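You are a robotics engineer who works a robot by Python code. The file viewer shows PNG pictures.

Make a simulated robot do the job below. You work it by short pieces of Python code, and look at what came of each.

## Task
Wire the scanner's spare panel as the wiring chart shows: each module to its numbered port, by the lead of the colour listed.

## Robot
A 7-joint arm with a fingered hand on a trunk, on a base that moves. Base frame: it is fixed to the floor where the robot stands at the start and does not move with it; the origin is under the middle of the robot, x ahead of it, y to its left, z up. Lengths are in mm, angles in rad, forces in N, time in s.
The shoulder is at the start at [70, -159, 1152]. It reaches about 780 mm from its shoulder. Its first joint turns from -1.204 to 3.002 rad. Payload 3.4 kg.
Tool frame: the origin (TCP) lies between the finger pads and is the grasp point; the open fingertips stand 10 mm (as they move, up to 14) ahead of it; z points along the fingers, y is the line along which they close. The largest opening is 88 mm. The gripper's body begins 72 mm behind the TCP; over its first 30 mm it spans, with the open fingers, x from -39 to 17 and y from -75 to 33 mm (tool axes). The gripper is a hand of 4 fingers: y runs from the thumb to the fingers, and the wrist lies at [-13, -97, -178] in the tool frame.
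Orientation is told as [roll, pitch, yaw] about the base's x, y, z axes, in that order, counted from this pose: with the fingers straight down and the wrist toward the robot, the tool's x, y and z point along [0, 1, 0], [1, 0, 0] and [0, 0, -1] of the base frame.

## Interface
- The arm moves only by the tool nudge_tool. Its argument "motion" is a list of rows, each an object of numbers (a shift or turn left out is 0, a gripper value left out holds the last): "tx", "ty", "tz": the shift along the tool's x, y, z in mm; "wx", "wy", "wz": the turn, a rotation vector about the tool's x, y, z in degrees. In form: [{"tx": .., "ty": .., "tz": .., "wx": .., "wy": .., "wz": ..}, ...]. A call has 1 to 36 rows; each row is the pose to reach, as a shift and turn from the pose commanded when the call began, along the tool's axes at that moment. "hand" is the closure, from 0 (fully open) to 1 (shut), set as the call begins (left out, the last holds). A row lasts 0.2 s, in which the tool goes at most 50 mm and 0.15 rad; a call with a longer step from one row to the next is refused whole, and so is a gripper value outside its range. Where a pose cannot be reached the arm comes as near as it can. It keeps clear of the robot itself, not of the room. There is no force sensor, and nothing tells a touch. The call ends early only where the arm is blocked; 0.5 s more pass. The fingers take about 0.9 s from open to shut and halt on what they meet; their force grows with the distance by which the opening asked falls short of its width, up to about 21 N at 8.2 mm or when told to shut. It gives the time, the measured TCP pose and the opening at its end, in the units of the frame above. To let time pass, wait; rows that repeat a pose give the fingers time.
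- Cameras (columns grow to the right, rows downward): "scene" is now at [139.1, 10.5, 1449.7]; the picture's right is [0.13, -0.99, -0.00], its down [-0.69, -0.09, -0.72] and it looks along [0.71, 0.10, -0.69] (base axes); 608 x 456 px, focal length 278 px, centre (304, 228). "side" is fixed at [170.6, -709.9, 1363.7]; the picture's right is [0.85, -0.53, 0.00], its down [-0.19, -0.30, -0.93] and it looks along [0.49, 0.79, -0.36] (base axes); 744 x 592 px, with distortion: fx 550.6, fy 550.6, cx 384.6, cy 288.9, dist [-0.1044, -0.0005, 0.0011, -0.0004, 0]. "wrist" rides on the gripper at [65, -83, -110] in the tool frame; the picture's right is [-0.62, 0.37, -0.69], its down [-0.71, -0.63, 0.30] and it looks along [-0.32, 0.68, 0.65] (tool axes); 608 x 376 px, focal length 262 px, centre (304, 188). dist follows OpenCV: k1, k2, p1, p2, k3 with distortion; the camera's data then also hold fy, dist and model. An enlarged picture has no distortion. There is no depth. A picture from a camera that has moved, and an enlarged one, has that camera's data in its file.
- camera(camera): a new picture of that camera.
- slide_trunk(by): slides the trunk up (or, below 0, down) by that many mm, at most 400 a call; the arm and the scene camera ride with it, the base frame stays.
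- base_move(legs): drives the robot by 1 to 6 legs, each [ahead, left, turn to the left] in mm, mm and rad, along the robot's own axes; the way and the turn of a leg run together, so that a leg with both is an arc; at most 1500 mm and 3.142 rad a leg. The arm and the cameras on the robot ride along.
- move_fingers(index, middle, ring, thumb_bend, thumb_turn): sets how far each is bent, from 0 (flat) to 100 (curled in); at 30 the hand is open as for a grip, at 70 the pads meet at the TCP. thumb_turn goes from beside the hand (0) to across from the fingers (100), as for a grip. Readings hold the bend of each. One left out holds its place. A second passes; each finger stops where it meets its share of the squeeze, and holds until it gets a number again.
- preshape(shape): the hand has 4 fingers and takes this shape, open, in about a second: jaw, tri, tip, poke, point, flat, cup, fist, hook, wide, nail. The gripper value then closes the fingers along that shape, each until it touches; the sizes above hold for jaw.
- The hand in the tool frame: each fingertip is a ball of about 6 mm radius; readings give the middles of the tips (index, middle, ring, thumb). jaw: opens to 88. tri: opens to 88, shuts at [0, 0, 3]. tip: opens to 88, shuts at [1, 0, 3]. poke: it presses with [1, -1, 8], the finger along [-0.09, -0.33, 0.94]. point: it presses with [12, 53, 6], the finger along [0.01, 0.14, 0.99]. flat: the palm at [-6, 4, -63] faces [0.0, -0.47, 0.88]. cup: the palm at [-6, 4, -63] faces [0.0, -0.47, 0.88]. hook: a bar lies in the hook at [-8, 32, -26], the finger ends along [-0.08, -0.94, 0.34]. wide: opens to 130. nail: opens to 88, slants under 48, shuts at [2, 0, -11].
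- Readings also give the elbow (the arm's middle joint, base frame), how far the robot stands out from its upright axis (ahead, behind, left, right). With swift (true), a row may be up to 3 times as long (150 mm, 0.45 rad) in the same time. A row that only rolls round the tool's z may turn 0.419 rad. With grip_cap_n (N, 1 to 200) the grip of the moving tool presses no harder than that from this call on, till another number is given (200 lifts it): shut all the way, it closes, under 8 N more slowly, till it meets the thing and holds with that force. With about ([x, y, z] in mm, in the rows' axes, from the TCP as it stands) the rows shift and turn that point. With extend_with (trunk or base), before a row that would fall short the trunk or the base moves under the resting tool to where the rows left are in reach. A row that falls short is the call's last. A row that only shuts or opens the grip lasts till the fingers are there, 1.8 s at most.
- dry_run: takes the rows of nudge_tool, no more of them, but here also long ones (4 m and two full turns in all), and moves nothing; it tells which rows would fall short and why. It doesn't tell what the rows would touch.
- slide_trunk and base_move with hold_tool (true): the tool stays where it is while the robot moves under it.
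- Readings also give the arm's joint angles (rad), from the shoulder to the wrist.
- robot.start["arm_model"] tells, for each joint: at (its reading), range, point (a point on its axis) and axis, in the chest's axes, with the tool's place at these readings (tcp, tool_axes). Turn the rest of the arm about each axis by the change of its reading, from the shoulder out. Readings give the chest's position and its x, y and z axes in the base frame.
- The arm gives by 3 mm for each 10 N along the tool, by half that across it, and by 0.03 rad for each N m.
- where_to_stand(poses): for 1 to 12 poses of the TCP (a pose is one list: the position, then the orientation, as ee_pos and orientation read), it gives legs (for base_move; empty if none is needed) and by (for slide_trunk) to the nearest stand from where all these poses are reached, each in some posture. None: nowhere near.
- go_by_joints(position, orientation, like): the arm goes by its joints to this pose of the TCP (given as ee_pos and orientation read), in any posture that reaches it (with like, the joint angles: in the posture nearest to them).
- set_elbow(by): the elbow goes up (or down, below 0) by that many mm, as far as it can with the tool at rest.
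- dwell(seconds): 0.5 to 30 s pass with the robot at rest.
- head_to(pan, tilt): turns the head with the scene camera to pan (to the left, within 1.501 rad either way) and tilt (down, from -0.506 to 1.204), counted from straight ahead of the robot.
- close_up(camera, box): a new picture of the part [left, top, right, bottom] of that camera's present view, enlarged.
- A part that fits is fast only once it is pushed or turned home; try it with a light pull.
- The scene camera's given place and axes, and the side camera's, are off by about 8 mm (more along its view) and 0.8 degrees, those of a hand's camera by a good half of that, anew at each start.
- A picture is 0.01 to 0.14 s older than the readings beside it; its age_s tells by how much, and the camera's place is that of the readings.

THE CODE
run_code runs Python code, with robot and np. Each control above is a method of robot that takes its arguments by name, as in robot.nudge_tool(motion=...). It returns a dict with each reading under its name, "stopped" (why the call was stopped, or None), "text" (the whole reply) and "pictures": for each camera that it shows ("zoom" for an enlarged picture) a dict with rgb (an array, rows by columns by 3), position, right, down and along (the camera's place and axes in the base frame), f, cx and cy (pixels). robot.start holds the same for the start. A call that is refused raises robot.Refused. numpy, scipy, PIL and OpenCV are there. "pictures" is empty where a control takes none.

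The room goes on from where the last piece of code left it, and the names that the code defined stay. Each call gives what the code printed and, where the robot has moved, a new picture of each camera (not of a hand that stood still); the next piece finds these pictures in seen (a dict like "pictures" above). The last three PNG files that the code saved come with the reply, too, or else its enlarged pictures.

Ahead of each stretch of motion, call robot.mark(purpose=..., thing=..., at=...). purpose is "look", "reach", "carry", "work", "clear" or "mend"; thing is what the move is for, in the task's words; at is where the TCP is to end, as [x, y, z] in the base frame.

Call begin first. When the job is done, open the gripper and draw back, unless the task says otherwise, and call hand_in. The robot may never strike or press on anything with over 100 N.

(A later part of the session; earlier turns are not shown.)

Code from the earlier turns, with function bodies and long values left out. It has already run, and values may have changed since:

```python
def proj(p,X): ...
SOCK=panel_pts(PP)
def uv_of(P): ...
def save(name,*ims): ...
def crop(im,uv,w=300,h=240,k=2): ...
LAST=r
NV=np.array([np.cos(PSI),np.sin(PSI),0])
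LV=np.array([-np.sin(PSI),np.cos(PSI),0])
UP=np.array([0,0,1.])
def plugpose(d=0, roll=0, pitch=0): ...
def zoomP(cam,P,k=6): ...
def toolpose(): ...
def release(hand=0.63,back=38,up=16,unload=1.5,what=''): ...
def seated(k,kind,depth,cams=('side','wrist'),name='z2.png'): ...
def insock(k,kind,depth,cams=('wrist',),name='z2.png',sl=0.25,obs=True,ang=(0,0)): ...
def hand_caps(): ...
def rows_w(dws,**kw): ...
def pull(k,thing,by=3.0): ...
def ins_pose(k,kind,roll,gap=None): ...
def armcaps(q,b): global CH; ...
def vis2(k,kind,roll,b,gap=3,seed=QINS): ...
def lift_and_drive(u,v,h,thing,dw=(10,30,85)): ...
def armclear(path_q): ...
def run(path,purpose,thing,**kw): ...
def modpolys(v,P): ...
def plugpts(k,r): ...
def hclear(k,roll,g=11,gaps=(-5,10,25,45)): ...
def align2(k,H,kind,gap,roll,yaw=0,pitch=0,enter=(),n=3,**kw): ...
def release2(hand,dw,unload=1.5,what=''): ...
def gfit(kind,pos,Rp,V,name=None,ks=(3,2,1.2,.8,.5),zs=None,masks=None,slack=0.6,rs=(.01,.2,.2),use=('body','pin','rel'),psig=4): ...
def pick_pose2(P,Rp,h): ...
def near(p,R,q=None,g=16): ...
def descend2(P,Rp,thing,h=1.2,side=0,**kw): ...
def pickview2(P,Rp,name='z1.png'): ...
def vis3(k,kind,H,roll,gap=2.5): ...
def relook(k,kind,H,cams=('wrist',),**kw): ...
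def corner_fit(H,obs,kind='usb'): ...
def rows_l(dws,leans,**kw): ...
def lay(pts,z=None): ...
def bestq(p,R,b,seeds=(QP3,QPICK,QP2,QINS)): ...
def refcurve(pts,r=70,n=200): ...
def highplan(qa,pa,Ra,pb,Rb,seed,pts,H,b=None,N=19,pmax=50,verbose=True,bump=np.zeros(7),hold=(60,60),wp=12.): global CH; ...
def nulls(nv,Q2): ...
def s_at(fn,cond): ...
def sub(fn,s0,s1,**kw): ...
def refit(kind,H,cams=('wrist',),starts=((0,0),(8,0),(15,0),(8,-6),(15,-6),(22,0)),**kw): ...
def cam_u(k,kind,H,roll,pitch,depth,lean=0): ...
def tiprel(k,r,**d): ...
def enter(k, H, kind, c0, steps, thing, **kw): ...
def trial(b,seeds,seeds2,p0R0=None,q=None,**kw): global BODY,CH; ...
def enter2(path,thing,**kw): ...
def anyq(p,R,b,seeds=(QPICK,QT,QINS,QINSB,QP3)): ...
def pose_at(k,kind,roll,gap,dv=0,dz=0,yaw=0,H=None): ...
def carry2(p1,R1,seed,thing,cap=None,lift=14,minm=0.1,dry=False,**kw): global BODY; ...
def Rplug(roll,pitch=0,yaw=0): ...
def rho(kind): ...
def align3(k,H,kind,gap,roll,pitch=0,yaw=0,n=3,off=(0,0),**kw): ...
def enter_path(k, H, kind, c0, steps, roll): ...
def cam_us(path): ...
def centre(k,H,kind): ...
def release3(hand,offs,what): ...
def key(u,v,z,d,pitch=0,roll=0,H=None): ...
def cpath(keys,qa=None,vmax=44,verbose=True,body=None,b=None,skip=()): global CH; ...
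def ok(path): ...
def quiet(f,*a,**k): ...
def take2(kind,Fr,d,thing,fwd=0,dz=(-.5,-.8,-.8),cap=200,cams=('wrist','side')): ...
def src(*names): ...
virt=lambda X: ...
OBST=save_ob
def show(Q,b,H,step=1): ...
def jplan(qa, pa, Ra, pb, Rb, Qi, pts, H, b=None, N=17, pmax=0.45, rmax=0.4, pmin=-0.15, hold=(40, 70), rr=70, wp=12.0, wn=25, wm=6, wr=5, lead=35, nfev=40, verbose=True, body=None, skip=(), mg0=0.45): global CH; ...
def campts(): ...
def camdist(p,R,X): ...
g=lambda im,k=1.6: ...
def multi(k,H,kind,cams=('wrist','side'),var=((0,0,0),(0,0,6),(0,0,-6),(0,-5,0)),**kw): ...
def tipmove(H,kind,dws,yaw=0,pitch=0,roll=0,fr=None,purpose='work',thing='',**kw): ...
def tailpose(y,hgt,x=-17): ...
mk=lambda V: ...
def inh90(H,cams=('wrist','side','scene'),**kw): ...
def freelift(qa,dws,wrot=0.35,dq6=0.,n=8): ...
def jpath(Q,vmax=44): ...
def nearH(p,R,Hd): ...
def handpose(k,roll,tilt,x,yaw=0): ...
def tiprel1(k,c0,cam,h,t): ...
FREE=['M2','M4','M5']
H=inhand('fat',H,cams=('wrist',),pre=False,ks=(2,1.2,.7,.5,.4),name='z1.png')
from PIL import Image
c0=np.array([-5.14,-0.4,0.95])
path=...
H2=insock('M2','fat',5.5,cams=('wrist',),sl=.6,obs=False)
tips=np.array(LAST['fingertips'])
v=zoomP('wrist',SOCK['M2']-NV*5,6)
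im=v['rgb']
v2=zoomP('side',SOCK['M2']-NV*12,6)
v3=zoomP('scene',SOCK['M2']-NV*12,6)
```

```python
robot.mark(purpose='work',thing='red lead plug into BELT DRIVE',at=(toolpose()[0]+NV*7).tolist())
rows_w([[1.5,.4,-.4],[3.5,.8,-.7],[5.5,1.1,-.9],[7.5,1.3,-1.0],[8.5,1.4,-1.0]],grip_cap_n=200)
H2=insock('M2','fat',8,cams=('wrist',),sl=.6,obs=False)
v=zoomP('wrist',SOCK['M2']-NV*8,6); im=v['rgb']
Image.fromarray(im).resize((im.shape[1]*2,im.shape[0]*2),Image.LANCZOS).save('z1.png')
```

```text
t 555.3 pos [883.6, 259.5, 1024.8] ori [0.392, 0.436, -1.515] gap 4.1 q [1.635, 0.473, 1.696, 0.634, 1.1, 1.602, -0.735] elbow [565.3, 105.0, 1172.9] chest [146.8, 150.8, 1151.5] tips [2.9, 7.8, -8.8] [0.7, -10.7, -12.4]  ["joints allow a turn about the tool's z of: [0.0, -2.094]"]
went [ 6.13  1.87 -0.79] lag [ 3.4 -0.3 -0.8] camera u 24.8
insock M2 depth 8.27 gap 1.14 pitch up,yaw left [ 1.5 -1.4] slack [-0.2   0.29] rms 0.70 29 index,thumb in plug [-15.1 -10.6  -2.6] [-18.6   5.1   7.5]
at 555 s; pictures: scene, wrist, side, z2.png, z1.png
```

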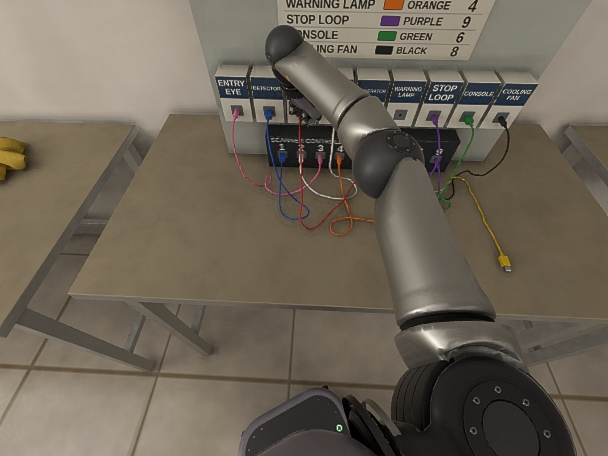

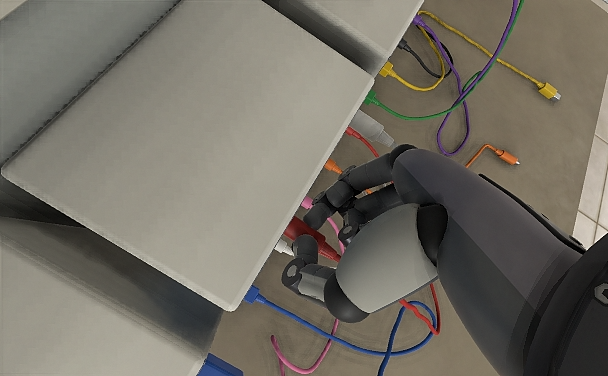

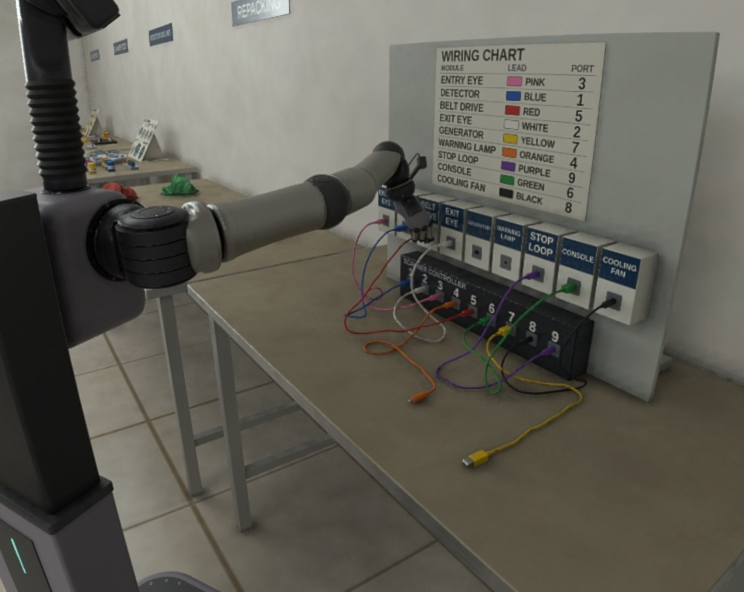

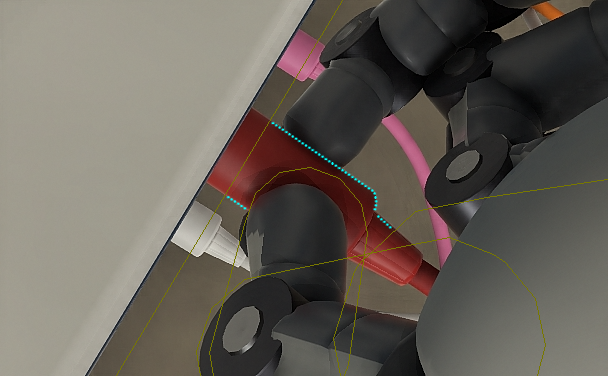

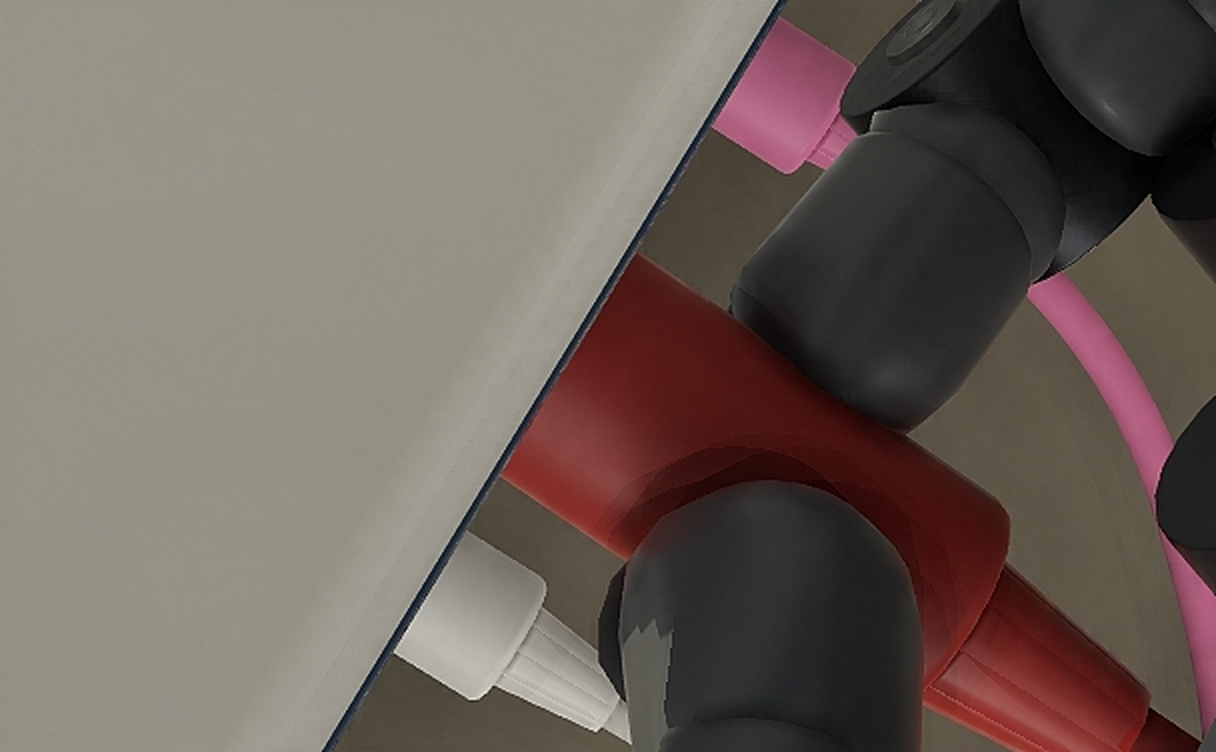

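```python
Hprev=H2; xprev=insock.x.copy()
rows_w([[1.5,.1,-.2],[3,.2,-.3]])
H2=insock('M2','fat',9,cams=('wrist',),sl=.6,obs=False)
v2=zoomP('side',SOCK['M2']-NV*12,6); v3=zoomP('scene',SOCK['M2']-NV*12,6)
save('z1.png',crop(v2['rgb'],proj(v2,SOCK['M2']-NV*12),220,160,3),crop(v3['rgb'],proj(v3,SOCK['M2']-NV*12),220,160,3))
```

```text
t 556.1 pos [885.2, 259.5, 1025.2] ori [0.391, 0.438, -1.515] gap 4.2 q [1.637, 0.45, 1.695, 0.583, 1.098, 1.59, -0.759] elbow [565.6, 113.5, 1174.2] chest [146.2, 150.8, 1151.0] tips [2.9, 7.8, -8.8] [0.7, -10.7, -12.4]  ["joints allow a turn about the tool's z of: [0.0, -2.094]"]
went [3.28 0.17 1.02] lag [ 3.1 -0.3 -2.1] camera u 28.4
insock M2 depth 11.06 gap -1.65 pitch up,yaw left [ 0.1 -0.2] slack [-0.42  0.66] rms 0.53 19 index,thumb in plug [-14.8 -10.   -2. ] [-18.1   5.7   8. ]
at 556 s; pictures: scene, wrist, side, z2.png, z1.png
```

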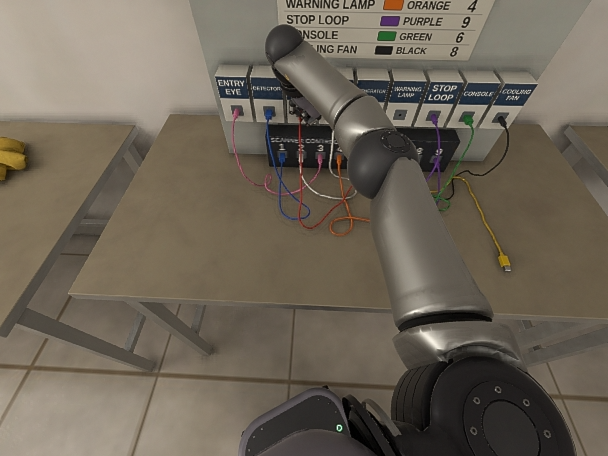

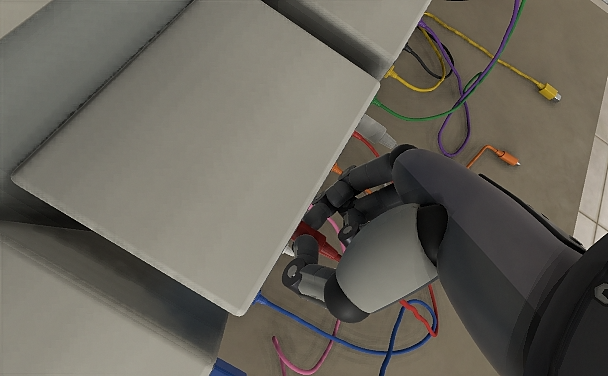

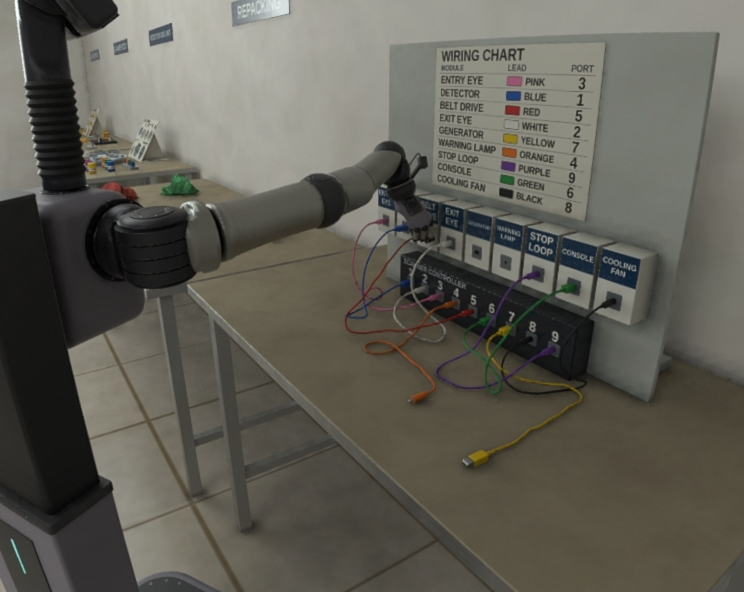

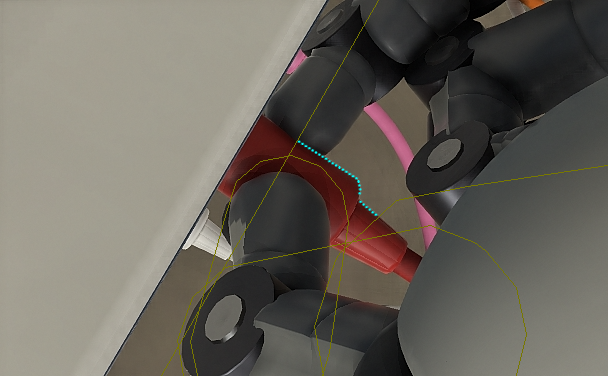

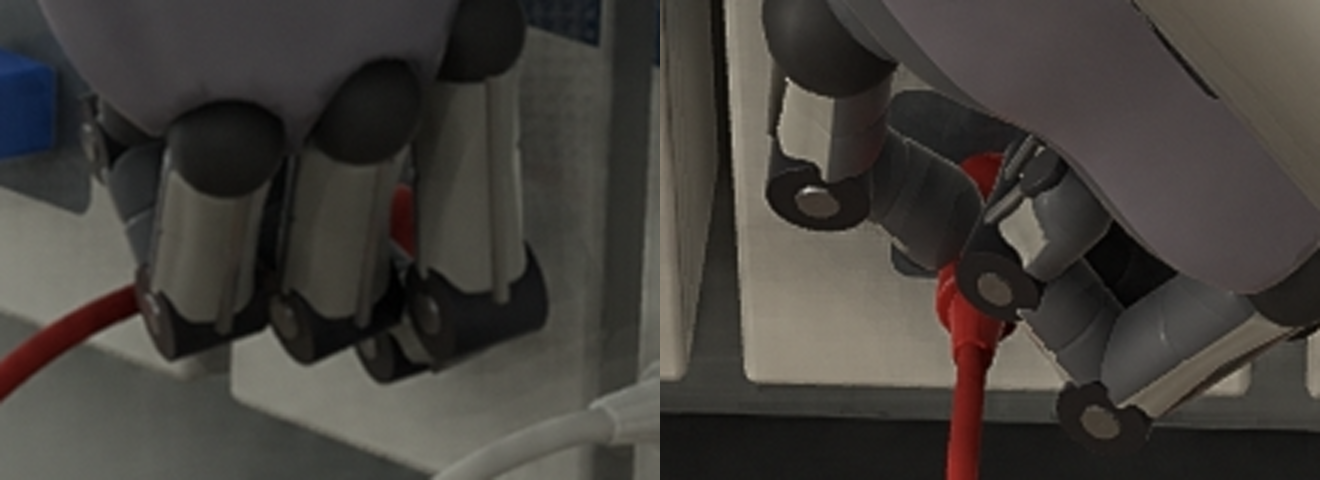

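```python
v3=zoomP('scene',SOCK['M2']-NV*12,6)
c=proj(v3,SOCK['M2']-NV*12)
for gp in (6,3,1,0):
    P=SOCK['M2']-NV*gp
    print(gp,[((proj(v3,P+UP*z)-c)*3+[330,240]).round(1) for z in (5.855,0)], ((proj(v3,P-NV*26.04-UP*5.855)-c)*3+[330,240]).round(1))
for dl,dz in ((12,12),(12,-12),(-12,12)): print(((proj(v3,SOCK['M2']+LV*dl+UP*dz)-c)*3+[330,240]).round(1))
save('z1.png',crop(g(v3['rgb']) if False else v3['rgb'],c,110,80,6))
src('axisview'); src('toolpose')
```

```text
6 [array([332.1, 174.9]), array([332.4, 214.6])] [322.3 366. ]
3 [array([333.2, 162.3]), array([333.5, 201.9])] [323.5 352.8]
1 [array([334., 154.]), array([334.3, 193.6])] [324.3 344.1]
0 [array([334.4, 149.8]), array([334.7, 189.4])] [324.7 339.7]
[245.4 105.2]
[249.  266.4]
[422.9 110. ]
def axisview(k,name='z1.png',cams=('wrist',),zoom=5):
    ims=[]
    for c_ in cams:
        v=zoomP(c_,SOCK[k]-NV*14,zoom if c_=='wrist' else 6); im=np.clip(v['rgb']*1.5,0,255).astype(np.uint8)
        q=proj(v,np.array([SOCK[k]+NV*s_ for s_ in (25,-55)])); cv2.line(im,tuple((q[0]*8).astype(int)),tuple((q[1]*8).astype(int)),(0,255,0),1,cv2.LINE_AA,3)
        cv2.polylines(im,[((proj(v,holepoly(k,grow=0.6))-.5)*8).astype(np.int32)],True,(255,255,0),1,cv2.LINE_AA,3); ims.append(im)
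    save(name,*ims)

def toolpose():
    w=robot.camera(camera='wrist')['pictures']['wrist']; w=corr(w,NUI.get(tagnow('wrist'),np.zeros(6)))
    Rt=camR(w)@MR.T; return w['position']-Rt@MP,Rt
at 556 s; pictures: z1.png
```

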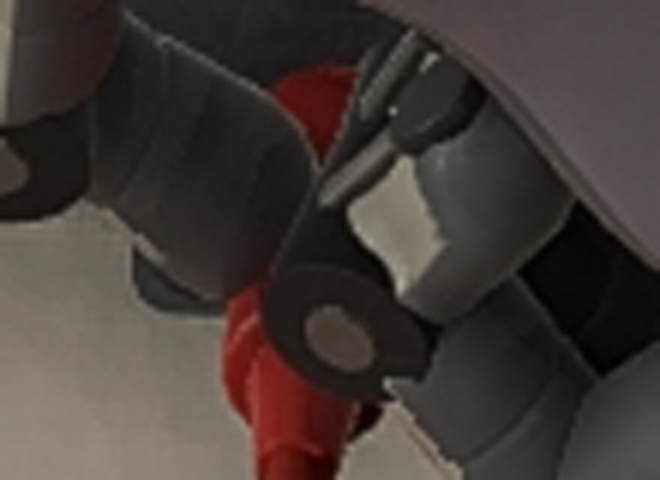

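```python
imA=crop(v3['rgb'],c,110,80,6)
rows_w([[1.5,.1,-.3],[3,.2,-.5]])
v3=zoomP('scene',SOCK['M2']-NV*12,6); c=proj(v3,SOCK['M2']-NV*12)
save('z1.png',imA,crop(v3['rgb'],c,110,80,6))
H2=insock('M2','fat',10,cams=('wrist',),sl=.6,obs=False)
```

```text
t 556.9 pos [886.3, 258.7, 1025.0] ori [0.392, 0.436, -1.518] gap 4.2 q [1.639, 0.429, 1.693, 0.539, 1.098, 1.581, -0.777] elbow [560.9, 121.4, 1171.1] chest [144.3, 150.3, 1150.3] tips [2.9, 7.8, -8.8] [1.4, -9.5, -12.0]  ["joints allow a turn about the tool's z of: [0.0, -2.094]"]
went [ 1.37 -0.05  0.95] lag [ 4.8 -0.  -3.6] camera u 29.8
insock M2 depth 11.26 gap -1.85 pitch up,yaw left [-0.   0.5] slack [-0.17  0.27] rms 0.32 17 index,thumb in plug [-13.8  -9.9  -1.1] [-16.1   4.8   8.4]
at 557 s; pictures: scene, wrist, side, z1.png, z2.png
```

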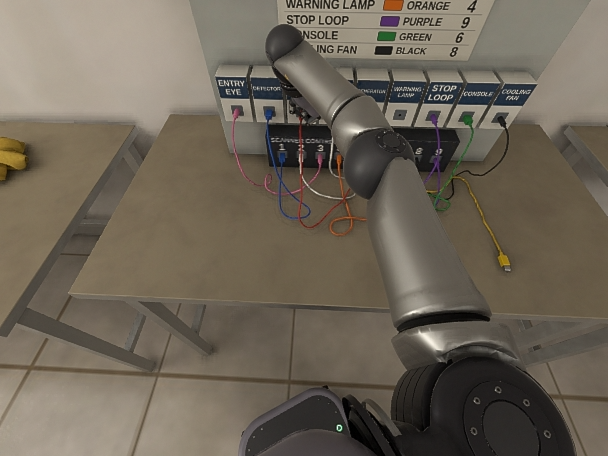

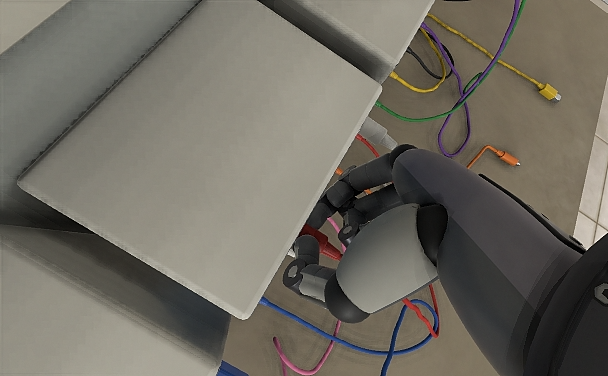

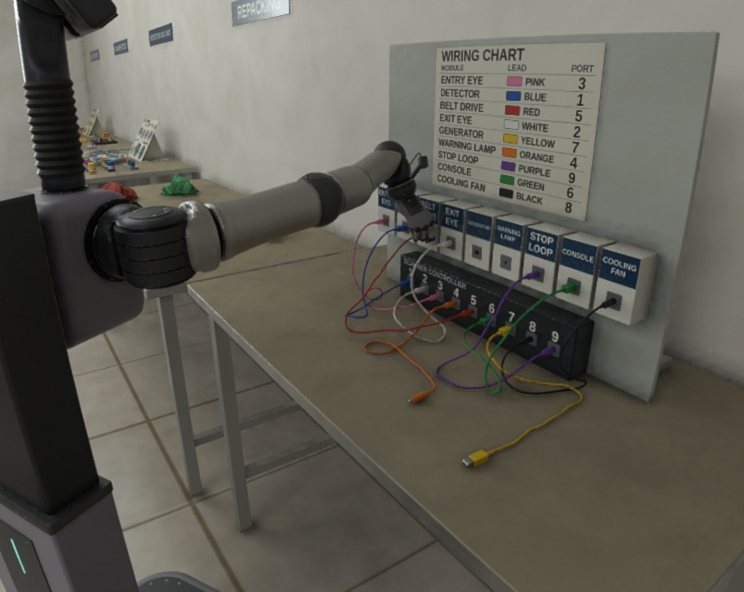

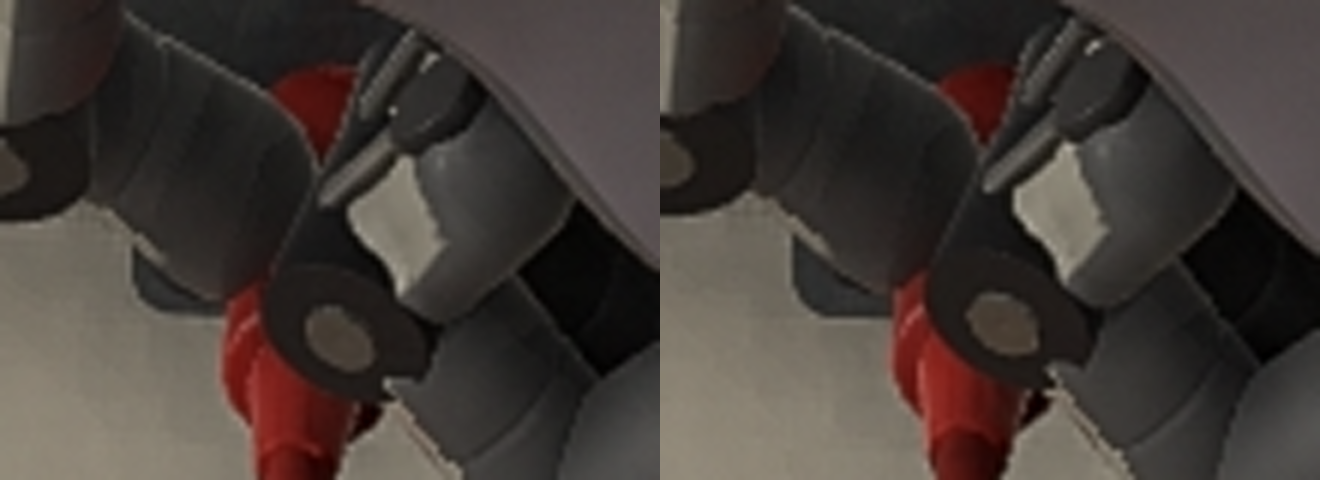

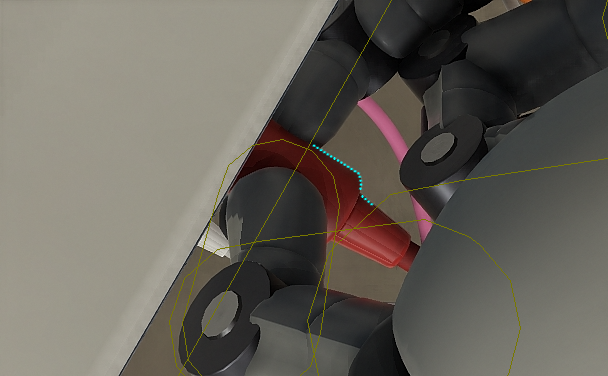

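```python
imA=crop(v3['rgb'],c,110,80,6)
pull('M2','red lead plug in BELT DRIVE',by=4.0)
v3=zoomP('scene',SOCK['M2']-NV*12,6); c=proj(v3,SOCK['M2']-NV*12)
save('z1.png',imA,crop(v3['rgb'],c,110,80,6))
H2=insock('M2','fat',10,cams=('wrist',),sl=.6,obs=False)
```

```text
t 557.9 pos [883.7, 258.7, 1023.9] ori [0.392, 0.436, -1.514] gap 4.0 q [1.637, 0.48, 1.693, 0.649, 1.1, 1.607, -0.728] elbow [566.4, 104.7, 1171.5] chest [149.5, 149.5, 1151.4] tips [2.9, 7.8, -8.8] [2.1, -11.1, -13.0]  ["joints allow a turn about the tool's z of: [0.175, -2.269]"]
went [-2.76 -0.59 -1.85] lag [-1.2  0.6  0.8] camera u 26.9
insock M2 depth 10.31 gap -0.91 pitch up,yaw left [-0.1  0.8] slack [-0.3   0.48] rms 0.41 22 index,thumb in plug [-15.7 -10.4  -3. ] [-17.7   5.3   8.2]
at 558 s; pictures: scene, wrist, side, z1.png, z2.png
```

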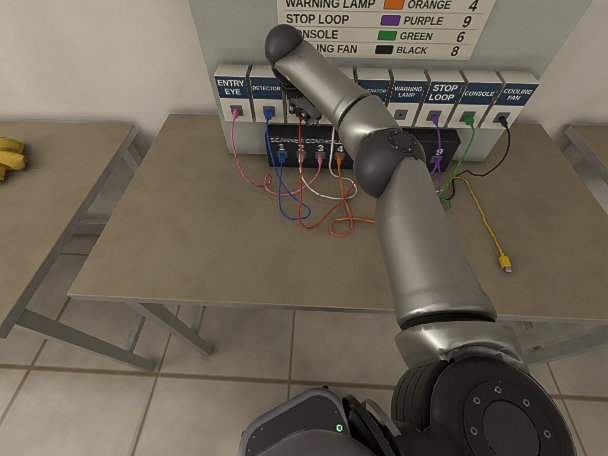

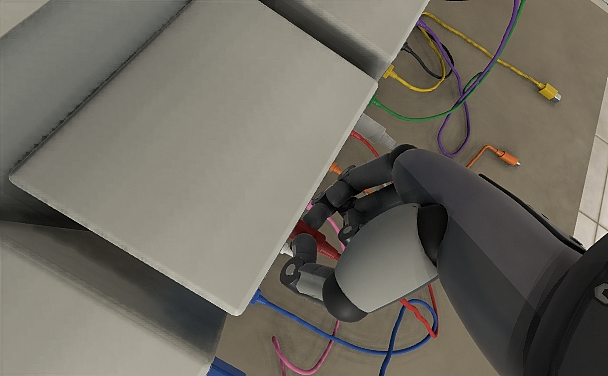

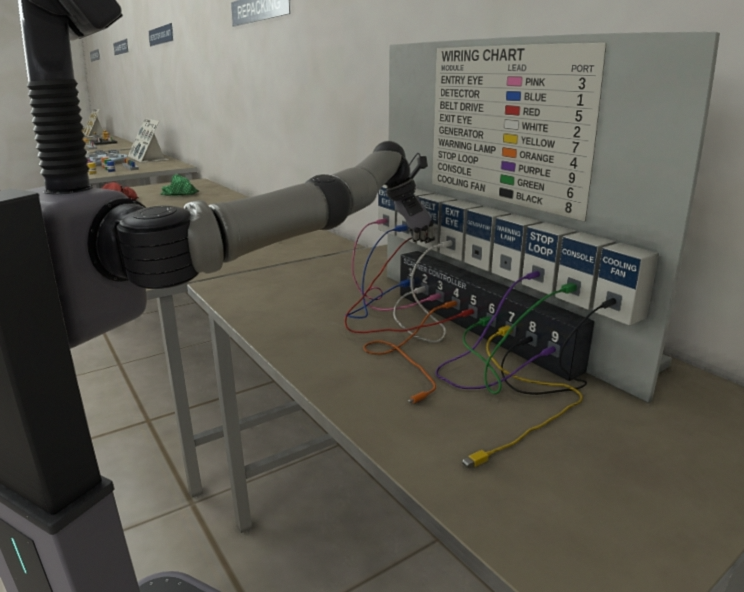

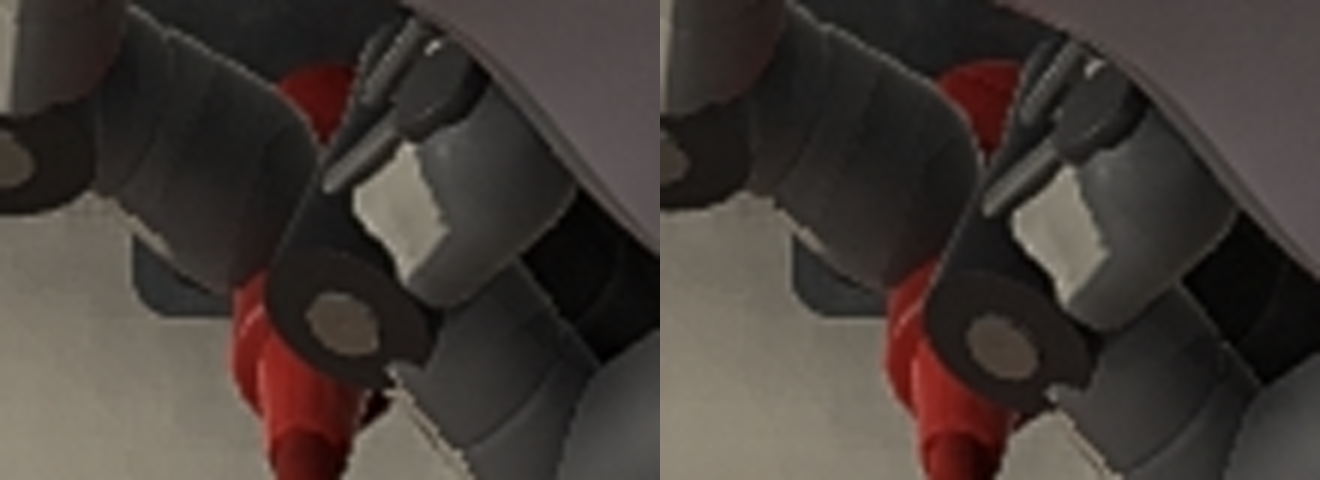

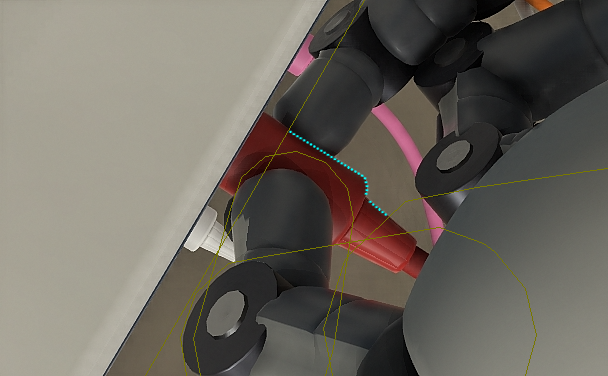

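```python
release(hand=0.8,back=42,up=26,unload=1.2,what='red lead plug in BELT DRIVE')
FREE=[k for k in FREE if k!='M2']; print(FREE)
seated('M2','fat',9.4,cams=('side','wrist'))
print(list(OBST.keys()))
```

```text
t 559.5 pos [843.4, 247.1, 1048.2] ori [0.392, 0.436, -1.514] gap 18.9 q [1.662, 0.688, 1.707, 1.073, 1.138, 1.749, -0.55] elbow [570.9, 45.5, 1175.5] chest [148.3, 150.5, 1152.1] tips [2.0, 15.6, -11.4] [1.9, -16.5, -12.2]  ["joints allow a turn about the tool's z of: [0.698, -2.269]"]
   err [0.14 3.89 1.53] [0.05 0.01 0.2 ]
['M4', 'M5']
seated M2 depth 9.95 gap -0.54 pitch,yaw [-0.3 -0.9] slack [0.01 0.03 0.15 1.11] rms 0.68 119
['black', 'pink', 'blue', 'plugs', 'white', 'yellow', 'purple', 'orange', 'green']
at 559 s; pictures: scene, wrist, side, z2.png
```

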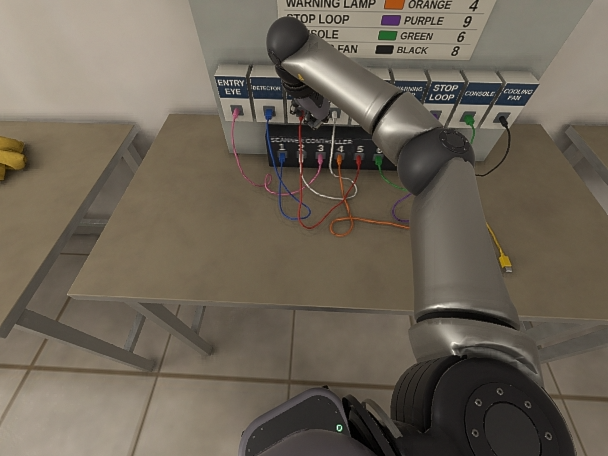

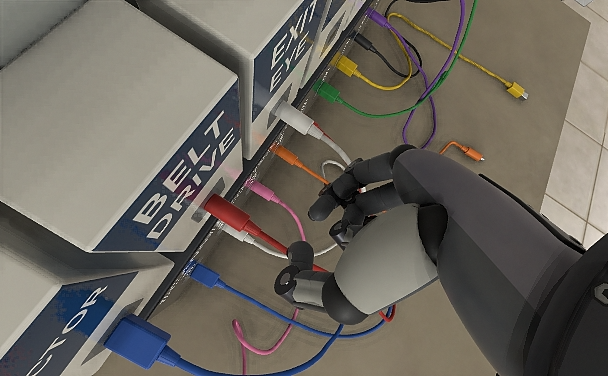

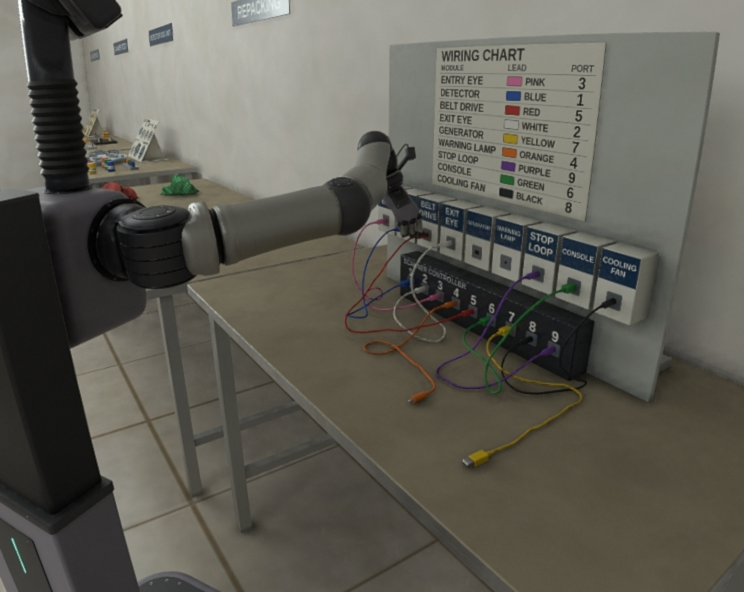

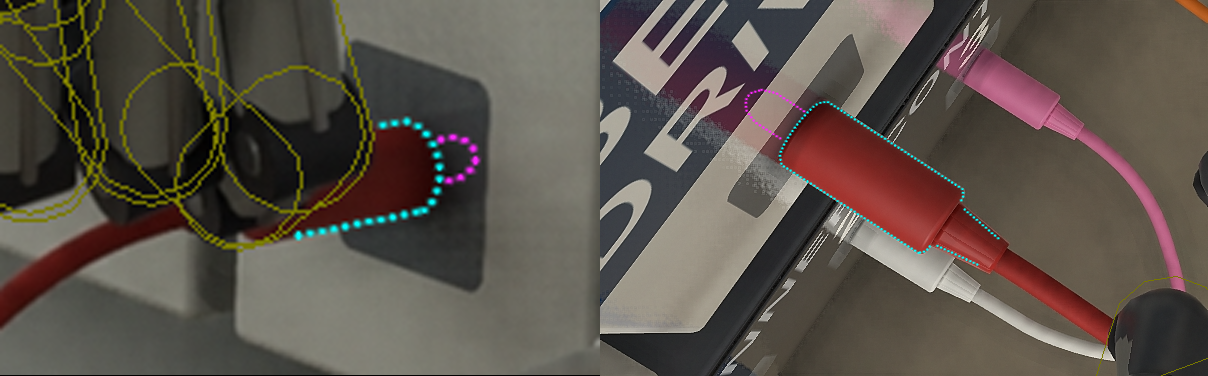

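```python
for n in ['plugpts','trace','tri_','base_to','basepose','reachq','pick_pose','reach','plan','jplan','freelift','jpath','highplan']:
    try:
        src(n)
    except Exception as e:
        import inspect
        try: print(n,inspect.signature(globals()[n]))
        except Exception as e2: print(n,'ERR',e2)
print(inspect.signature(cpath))
```

```text
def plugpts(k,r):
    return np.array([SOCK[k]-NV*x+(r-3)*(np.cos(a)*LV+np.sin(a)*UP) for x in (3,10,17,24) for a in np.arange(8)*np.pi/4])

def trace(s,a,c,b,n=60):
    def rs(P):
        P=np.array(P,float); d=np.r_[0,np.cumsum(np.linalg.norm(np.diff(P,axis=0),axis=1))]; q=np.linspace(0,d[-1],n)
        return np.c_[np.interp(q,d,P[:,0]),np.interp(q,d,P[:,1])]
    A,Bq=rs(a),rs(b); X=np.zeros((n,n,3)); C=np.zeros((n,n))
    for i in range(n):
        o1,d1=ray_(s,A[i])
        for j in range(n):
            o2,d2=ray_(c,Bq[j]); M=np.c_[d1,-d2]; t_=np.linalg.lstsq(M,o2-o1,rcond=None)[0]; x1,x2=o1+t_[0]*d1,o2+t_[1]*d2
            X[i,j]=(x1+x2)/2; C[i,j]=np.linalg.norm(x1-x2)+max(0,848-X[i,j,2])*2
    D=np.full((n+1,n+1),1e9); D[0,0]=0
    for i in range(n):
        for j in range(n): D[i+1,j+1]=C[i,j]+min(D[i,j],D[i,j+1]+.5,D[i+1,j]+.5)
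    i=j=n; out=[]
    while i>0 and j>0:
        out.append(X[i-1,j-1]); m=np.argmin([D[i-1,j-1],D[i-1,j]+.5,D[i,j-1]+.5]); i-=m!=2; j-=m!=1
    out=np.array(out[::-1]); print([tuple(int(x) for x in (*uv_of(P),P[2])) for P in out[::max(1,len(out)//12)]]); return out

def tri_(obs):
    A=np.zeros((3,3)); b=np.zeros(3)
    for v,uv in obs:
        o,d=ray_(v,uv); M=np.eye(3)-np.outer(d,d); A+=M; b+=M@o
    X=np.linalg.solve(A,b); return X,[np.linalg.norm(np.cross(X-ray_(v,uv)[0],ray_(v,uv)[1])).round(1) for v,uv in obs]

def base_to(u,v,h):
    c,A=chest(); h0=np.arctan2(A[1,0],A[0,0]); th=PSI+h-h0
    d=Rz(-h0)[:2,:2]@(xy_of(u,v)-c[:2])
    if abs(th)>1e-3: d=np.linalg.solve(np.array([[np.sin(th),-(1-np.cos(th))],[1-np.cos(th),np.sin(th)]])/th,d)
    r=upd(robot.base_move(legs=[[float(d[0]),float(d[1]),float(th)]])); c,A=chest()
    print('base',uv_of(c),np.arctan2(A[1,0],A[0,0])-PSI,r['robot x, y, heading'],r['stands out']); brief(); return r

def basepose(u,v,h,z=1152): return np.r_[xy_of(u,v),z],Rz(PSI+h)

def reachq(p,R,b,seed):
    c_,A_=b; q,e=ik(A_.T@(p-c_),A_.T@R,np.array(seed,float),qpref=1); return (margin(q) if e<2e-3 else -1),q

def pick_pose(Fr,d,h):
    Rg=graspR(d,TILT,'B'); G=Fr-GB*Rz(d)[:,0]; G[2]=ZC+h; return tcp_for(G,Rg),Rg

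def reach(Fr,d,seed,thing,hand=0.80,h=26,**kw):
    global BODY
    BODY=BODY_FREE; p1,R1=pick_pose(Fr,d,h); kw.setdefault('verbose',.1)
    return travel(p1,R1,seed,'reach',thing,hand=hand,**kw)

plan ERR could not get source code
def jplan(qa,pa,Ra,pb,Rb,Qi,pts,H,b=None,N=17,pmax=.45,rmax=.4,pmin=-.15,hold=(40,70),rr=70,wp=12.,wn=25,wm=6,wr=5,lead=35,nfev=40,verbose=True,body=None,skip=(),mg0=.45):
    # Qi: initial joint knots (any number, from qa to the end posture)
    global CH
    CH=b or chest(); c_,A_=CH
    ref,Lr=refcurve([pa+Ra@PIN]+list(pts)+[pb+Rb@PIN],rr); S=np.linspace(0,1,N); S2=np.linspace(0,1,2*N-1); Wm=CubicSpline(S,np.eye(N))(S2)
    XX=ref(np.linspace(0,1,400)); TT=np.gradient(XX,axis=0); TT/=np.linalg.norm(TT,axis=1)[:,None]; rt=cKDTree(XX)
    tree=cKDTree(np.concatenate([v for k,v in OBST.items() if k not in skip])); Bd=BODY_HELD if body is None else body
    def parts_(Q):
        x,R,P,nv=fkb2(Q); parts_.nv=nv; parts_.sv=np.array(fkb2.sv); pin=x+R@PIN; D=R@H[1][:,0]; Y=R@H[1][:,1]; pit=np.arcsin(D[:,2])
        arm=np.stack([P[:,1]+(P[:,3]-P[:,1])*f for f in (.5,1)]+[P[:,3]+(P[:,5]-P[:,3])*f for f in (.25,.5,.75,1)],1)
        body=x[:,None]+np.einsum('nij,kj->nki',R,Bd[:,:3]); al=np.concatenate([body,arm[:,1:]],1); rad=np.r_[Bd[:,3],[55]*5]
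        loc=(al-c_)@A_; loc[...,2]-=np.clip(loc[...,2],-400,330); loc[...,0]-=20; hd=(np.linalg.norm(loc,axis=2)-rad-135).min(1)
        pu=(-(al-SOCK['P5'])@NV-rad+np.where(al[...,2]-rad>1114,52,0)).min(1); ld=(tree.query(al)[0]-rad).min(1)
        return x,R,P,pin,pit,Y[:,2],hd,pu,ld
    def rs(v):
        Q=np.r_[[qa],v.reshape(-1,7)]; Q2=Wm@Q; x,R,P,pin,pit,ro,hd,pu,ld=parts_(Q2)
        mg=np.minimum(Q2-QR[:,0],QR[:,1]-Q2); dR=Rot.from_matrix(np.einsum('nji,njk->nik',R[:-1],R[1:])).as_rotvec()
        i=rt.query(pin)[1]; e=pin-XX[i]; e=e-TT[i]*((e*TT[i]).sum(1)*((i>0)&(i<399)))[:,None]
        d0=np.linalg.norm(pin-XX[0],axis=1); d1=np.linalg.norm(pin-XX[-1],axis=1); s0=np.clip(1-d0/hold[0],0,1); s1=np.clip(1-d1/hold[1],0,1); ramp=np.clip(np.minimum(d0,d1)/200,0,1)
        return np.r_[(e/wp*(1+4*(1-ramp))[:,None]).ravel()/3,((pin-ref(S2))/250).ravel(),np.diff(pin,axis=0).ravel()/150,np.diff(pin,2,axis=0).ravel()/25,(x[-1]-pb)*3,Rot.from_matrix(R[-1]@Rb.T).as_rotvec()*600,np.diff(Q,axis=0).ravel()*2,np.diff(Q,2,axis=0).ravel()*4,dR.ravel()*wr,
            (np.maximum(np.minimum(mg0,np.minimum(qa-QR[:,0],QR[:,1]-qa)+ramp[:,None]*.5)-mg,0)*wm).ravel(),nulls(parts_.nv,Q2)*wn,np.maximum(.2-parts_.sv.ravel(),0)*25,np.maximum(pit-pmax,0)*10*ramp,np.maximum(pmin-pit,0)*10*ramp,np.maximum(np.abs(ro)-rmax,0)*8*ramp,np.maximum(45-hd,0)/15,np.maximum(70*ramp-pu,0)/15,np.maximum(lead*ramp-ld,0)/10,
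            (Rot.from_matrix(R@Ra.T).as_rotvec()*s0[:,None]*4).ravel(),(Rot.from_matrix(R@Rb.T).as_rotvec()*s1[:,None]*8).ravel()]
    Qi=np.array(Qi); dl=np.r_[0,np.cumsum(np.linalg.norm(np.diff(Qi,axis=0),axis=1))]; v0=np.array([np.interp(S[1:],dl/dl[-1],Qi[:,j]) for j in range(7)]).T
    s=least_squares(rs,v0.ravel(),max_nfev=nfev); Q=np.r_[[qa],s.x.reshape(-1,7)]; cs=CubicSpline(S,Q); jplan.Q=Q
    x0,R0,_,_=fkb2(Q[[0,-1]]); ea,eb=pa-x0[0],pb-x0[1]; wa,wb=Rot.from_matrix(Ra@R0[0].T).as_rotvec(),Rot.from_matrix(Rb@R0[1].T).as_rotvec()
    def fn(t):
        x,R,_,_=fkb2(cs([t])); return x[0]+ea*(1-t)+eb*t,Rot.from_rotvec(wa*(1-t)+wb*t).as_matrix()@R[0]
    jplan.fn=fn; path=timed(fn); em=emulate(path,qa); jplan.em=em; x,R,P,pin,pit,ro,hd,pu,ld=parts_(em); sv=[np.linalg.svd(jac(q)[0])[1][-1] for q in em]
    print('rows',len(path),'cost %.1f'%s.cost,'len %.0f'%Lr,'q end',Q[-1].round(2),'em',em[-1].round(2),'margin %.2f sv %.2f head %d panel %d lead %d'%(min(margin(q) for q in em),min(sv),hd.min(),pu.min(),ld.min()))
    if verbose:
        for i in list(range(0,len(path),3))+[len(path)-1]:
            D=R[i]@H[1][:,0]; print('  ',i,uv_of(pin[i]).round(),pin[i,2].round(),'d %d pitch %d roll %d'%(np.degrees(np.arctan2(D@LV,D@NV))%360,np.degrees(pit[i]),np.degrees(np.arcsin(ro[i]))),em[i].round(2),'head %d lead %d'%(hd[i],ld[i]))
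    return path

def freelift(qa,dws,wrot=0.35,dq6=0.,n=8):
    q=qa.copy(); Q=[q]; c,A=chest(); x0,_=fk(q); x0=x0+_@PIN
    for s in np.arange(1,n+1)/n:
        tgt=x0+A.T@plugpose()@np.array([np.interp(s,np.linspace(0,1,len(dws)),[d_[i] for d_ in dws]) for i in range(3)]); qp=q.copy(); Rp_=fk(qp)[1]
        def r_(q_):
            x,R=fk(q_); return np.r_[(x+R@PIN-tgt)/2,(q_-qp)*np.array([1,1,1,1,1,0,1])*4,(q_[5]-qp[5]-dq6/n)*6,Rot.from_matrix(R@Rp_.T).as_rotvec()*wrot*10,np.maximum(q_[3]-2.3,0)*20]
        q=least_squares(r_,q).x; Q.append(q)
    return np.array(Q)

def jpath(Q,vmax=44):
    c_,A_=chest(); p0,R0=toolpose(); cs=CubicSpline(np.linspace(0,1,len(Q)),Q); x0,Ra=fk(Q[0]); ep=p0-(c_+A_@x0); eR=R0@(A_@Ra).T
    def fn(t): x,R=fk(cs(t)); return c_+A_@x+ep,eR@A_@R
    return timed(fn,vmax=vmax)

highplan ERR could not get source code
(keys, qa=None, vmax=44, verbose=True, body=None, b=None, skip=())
at 559 s; pictures: none, as the robot has not moved
```

```python
vs=robot.close_up(camera='side',box=[320,200,620,480])['pictures']['zoom']
vc=robot.close_up(camera='scene',box=[220,100,440,265])['pictures']['zoom']
vw=robot.camera(camera='wrist')['pictures']['wrist']
print(vs['rgb'].shape,vc['rgb'].shape)
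Image.fromarray(g(vs['rgb']) if callable(g) else vs['rgb']).resize((vs['rgb'].shape[1]*2,vs['rgb'].shape[0]*2),Image.LANCZOS).save('z1.png')
Image.fromarray(vc['rgb']).resize((vc['rgb'].shape[1]*2,vc['rgb'].shape[0]*2),Image.LANCZOS).save('z2.png')
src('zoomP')
for k_,O in OBST.items():
    if k_ in('orange','yellow','purple','green'): print(k_,len(O),[tuple(int(x) for x in (*uv_of(P),P[2])) for P in O[::max(1,len(O)//22)]])
```

```text
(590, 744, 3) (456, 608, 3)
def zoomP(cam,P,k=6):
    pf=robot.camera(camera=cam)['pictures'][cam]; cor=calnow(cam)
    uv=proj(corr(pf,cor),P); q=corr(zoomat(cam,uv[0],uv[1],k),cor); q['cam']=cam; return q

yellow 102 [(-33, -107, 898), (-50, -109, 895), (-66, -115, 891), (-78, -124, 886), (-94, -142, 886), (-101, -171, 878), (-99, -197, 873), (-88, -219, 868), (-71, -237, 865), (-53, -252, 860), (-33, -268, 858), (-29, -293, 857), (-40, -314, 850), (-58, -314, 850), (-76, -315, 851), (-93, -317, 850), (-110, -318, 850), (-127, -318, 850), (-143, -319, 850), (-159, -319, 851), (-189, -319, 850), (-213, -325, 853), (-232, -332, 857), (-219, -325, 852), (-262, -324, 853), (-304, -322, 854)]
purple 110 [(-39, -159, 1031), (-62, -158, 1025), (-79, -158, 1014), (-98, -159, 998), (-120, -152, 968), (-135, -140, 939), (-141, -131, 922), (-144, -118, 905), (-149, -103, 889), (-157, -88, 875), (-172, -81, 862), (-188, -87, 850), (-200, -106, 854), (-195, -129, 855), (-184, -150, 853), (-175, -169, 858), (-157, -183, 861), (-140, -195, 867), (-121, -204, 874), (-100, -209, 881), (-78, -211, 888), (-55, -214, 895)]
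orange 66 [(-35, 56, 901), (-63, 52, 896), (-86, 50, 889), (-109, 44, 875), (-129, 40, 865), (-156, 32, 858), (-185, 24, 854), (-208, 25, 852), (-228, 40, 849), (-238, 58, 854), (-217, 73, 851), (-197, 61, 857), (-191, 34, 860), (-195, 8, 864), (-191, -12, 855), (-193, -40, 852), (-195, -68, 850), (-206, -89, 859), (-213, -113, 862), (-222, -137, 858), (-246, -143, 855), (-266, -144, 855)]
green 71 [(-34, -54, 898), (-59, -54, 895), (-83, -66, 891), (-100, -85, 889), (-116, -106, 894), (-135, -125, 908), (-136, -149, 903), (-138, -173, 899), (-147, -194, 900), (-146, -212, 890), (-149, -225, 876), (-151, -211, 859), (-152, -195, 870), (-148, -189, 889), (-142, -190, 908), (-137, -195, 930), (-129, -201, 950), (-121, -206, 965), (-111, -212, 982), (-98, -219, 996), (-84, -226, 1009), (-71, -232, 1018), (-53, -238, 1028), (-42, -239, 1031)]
at 559 s; pictures: z1.png, z2.png
```

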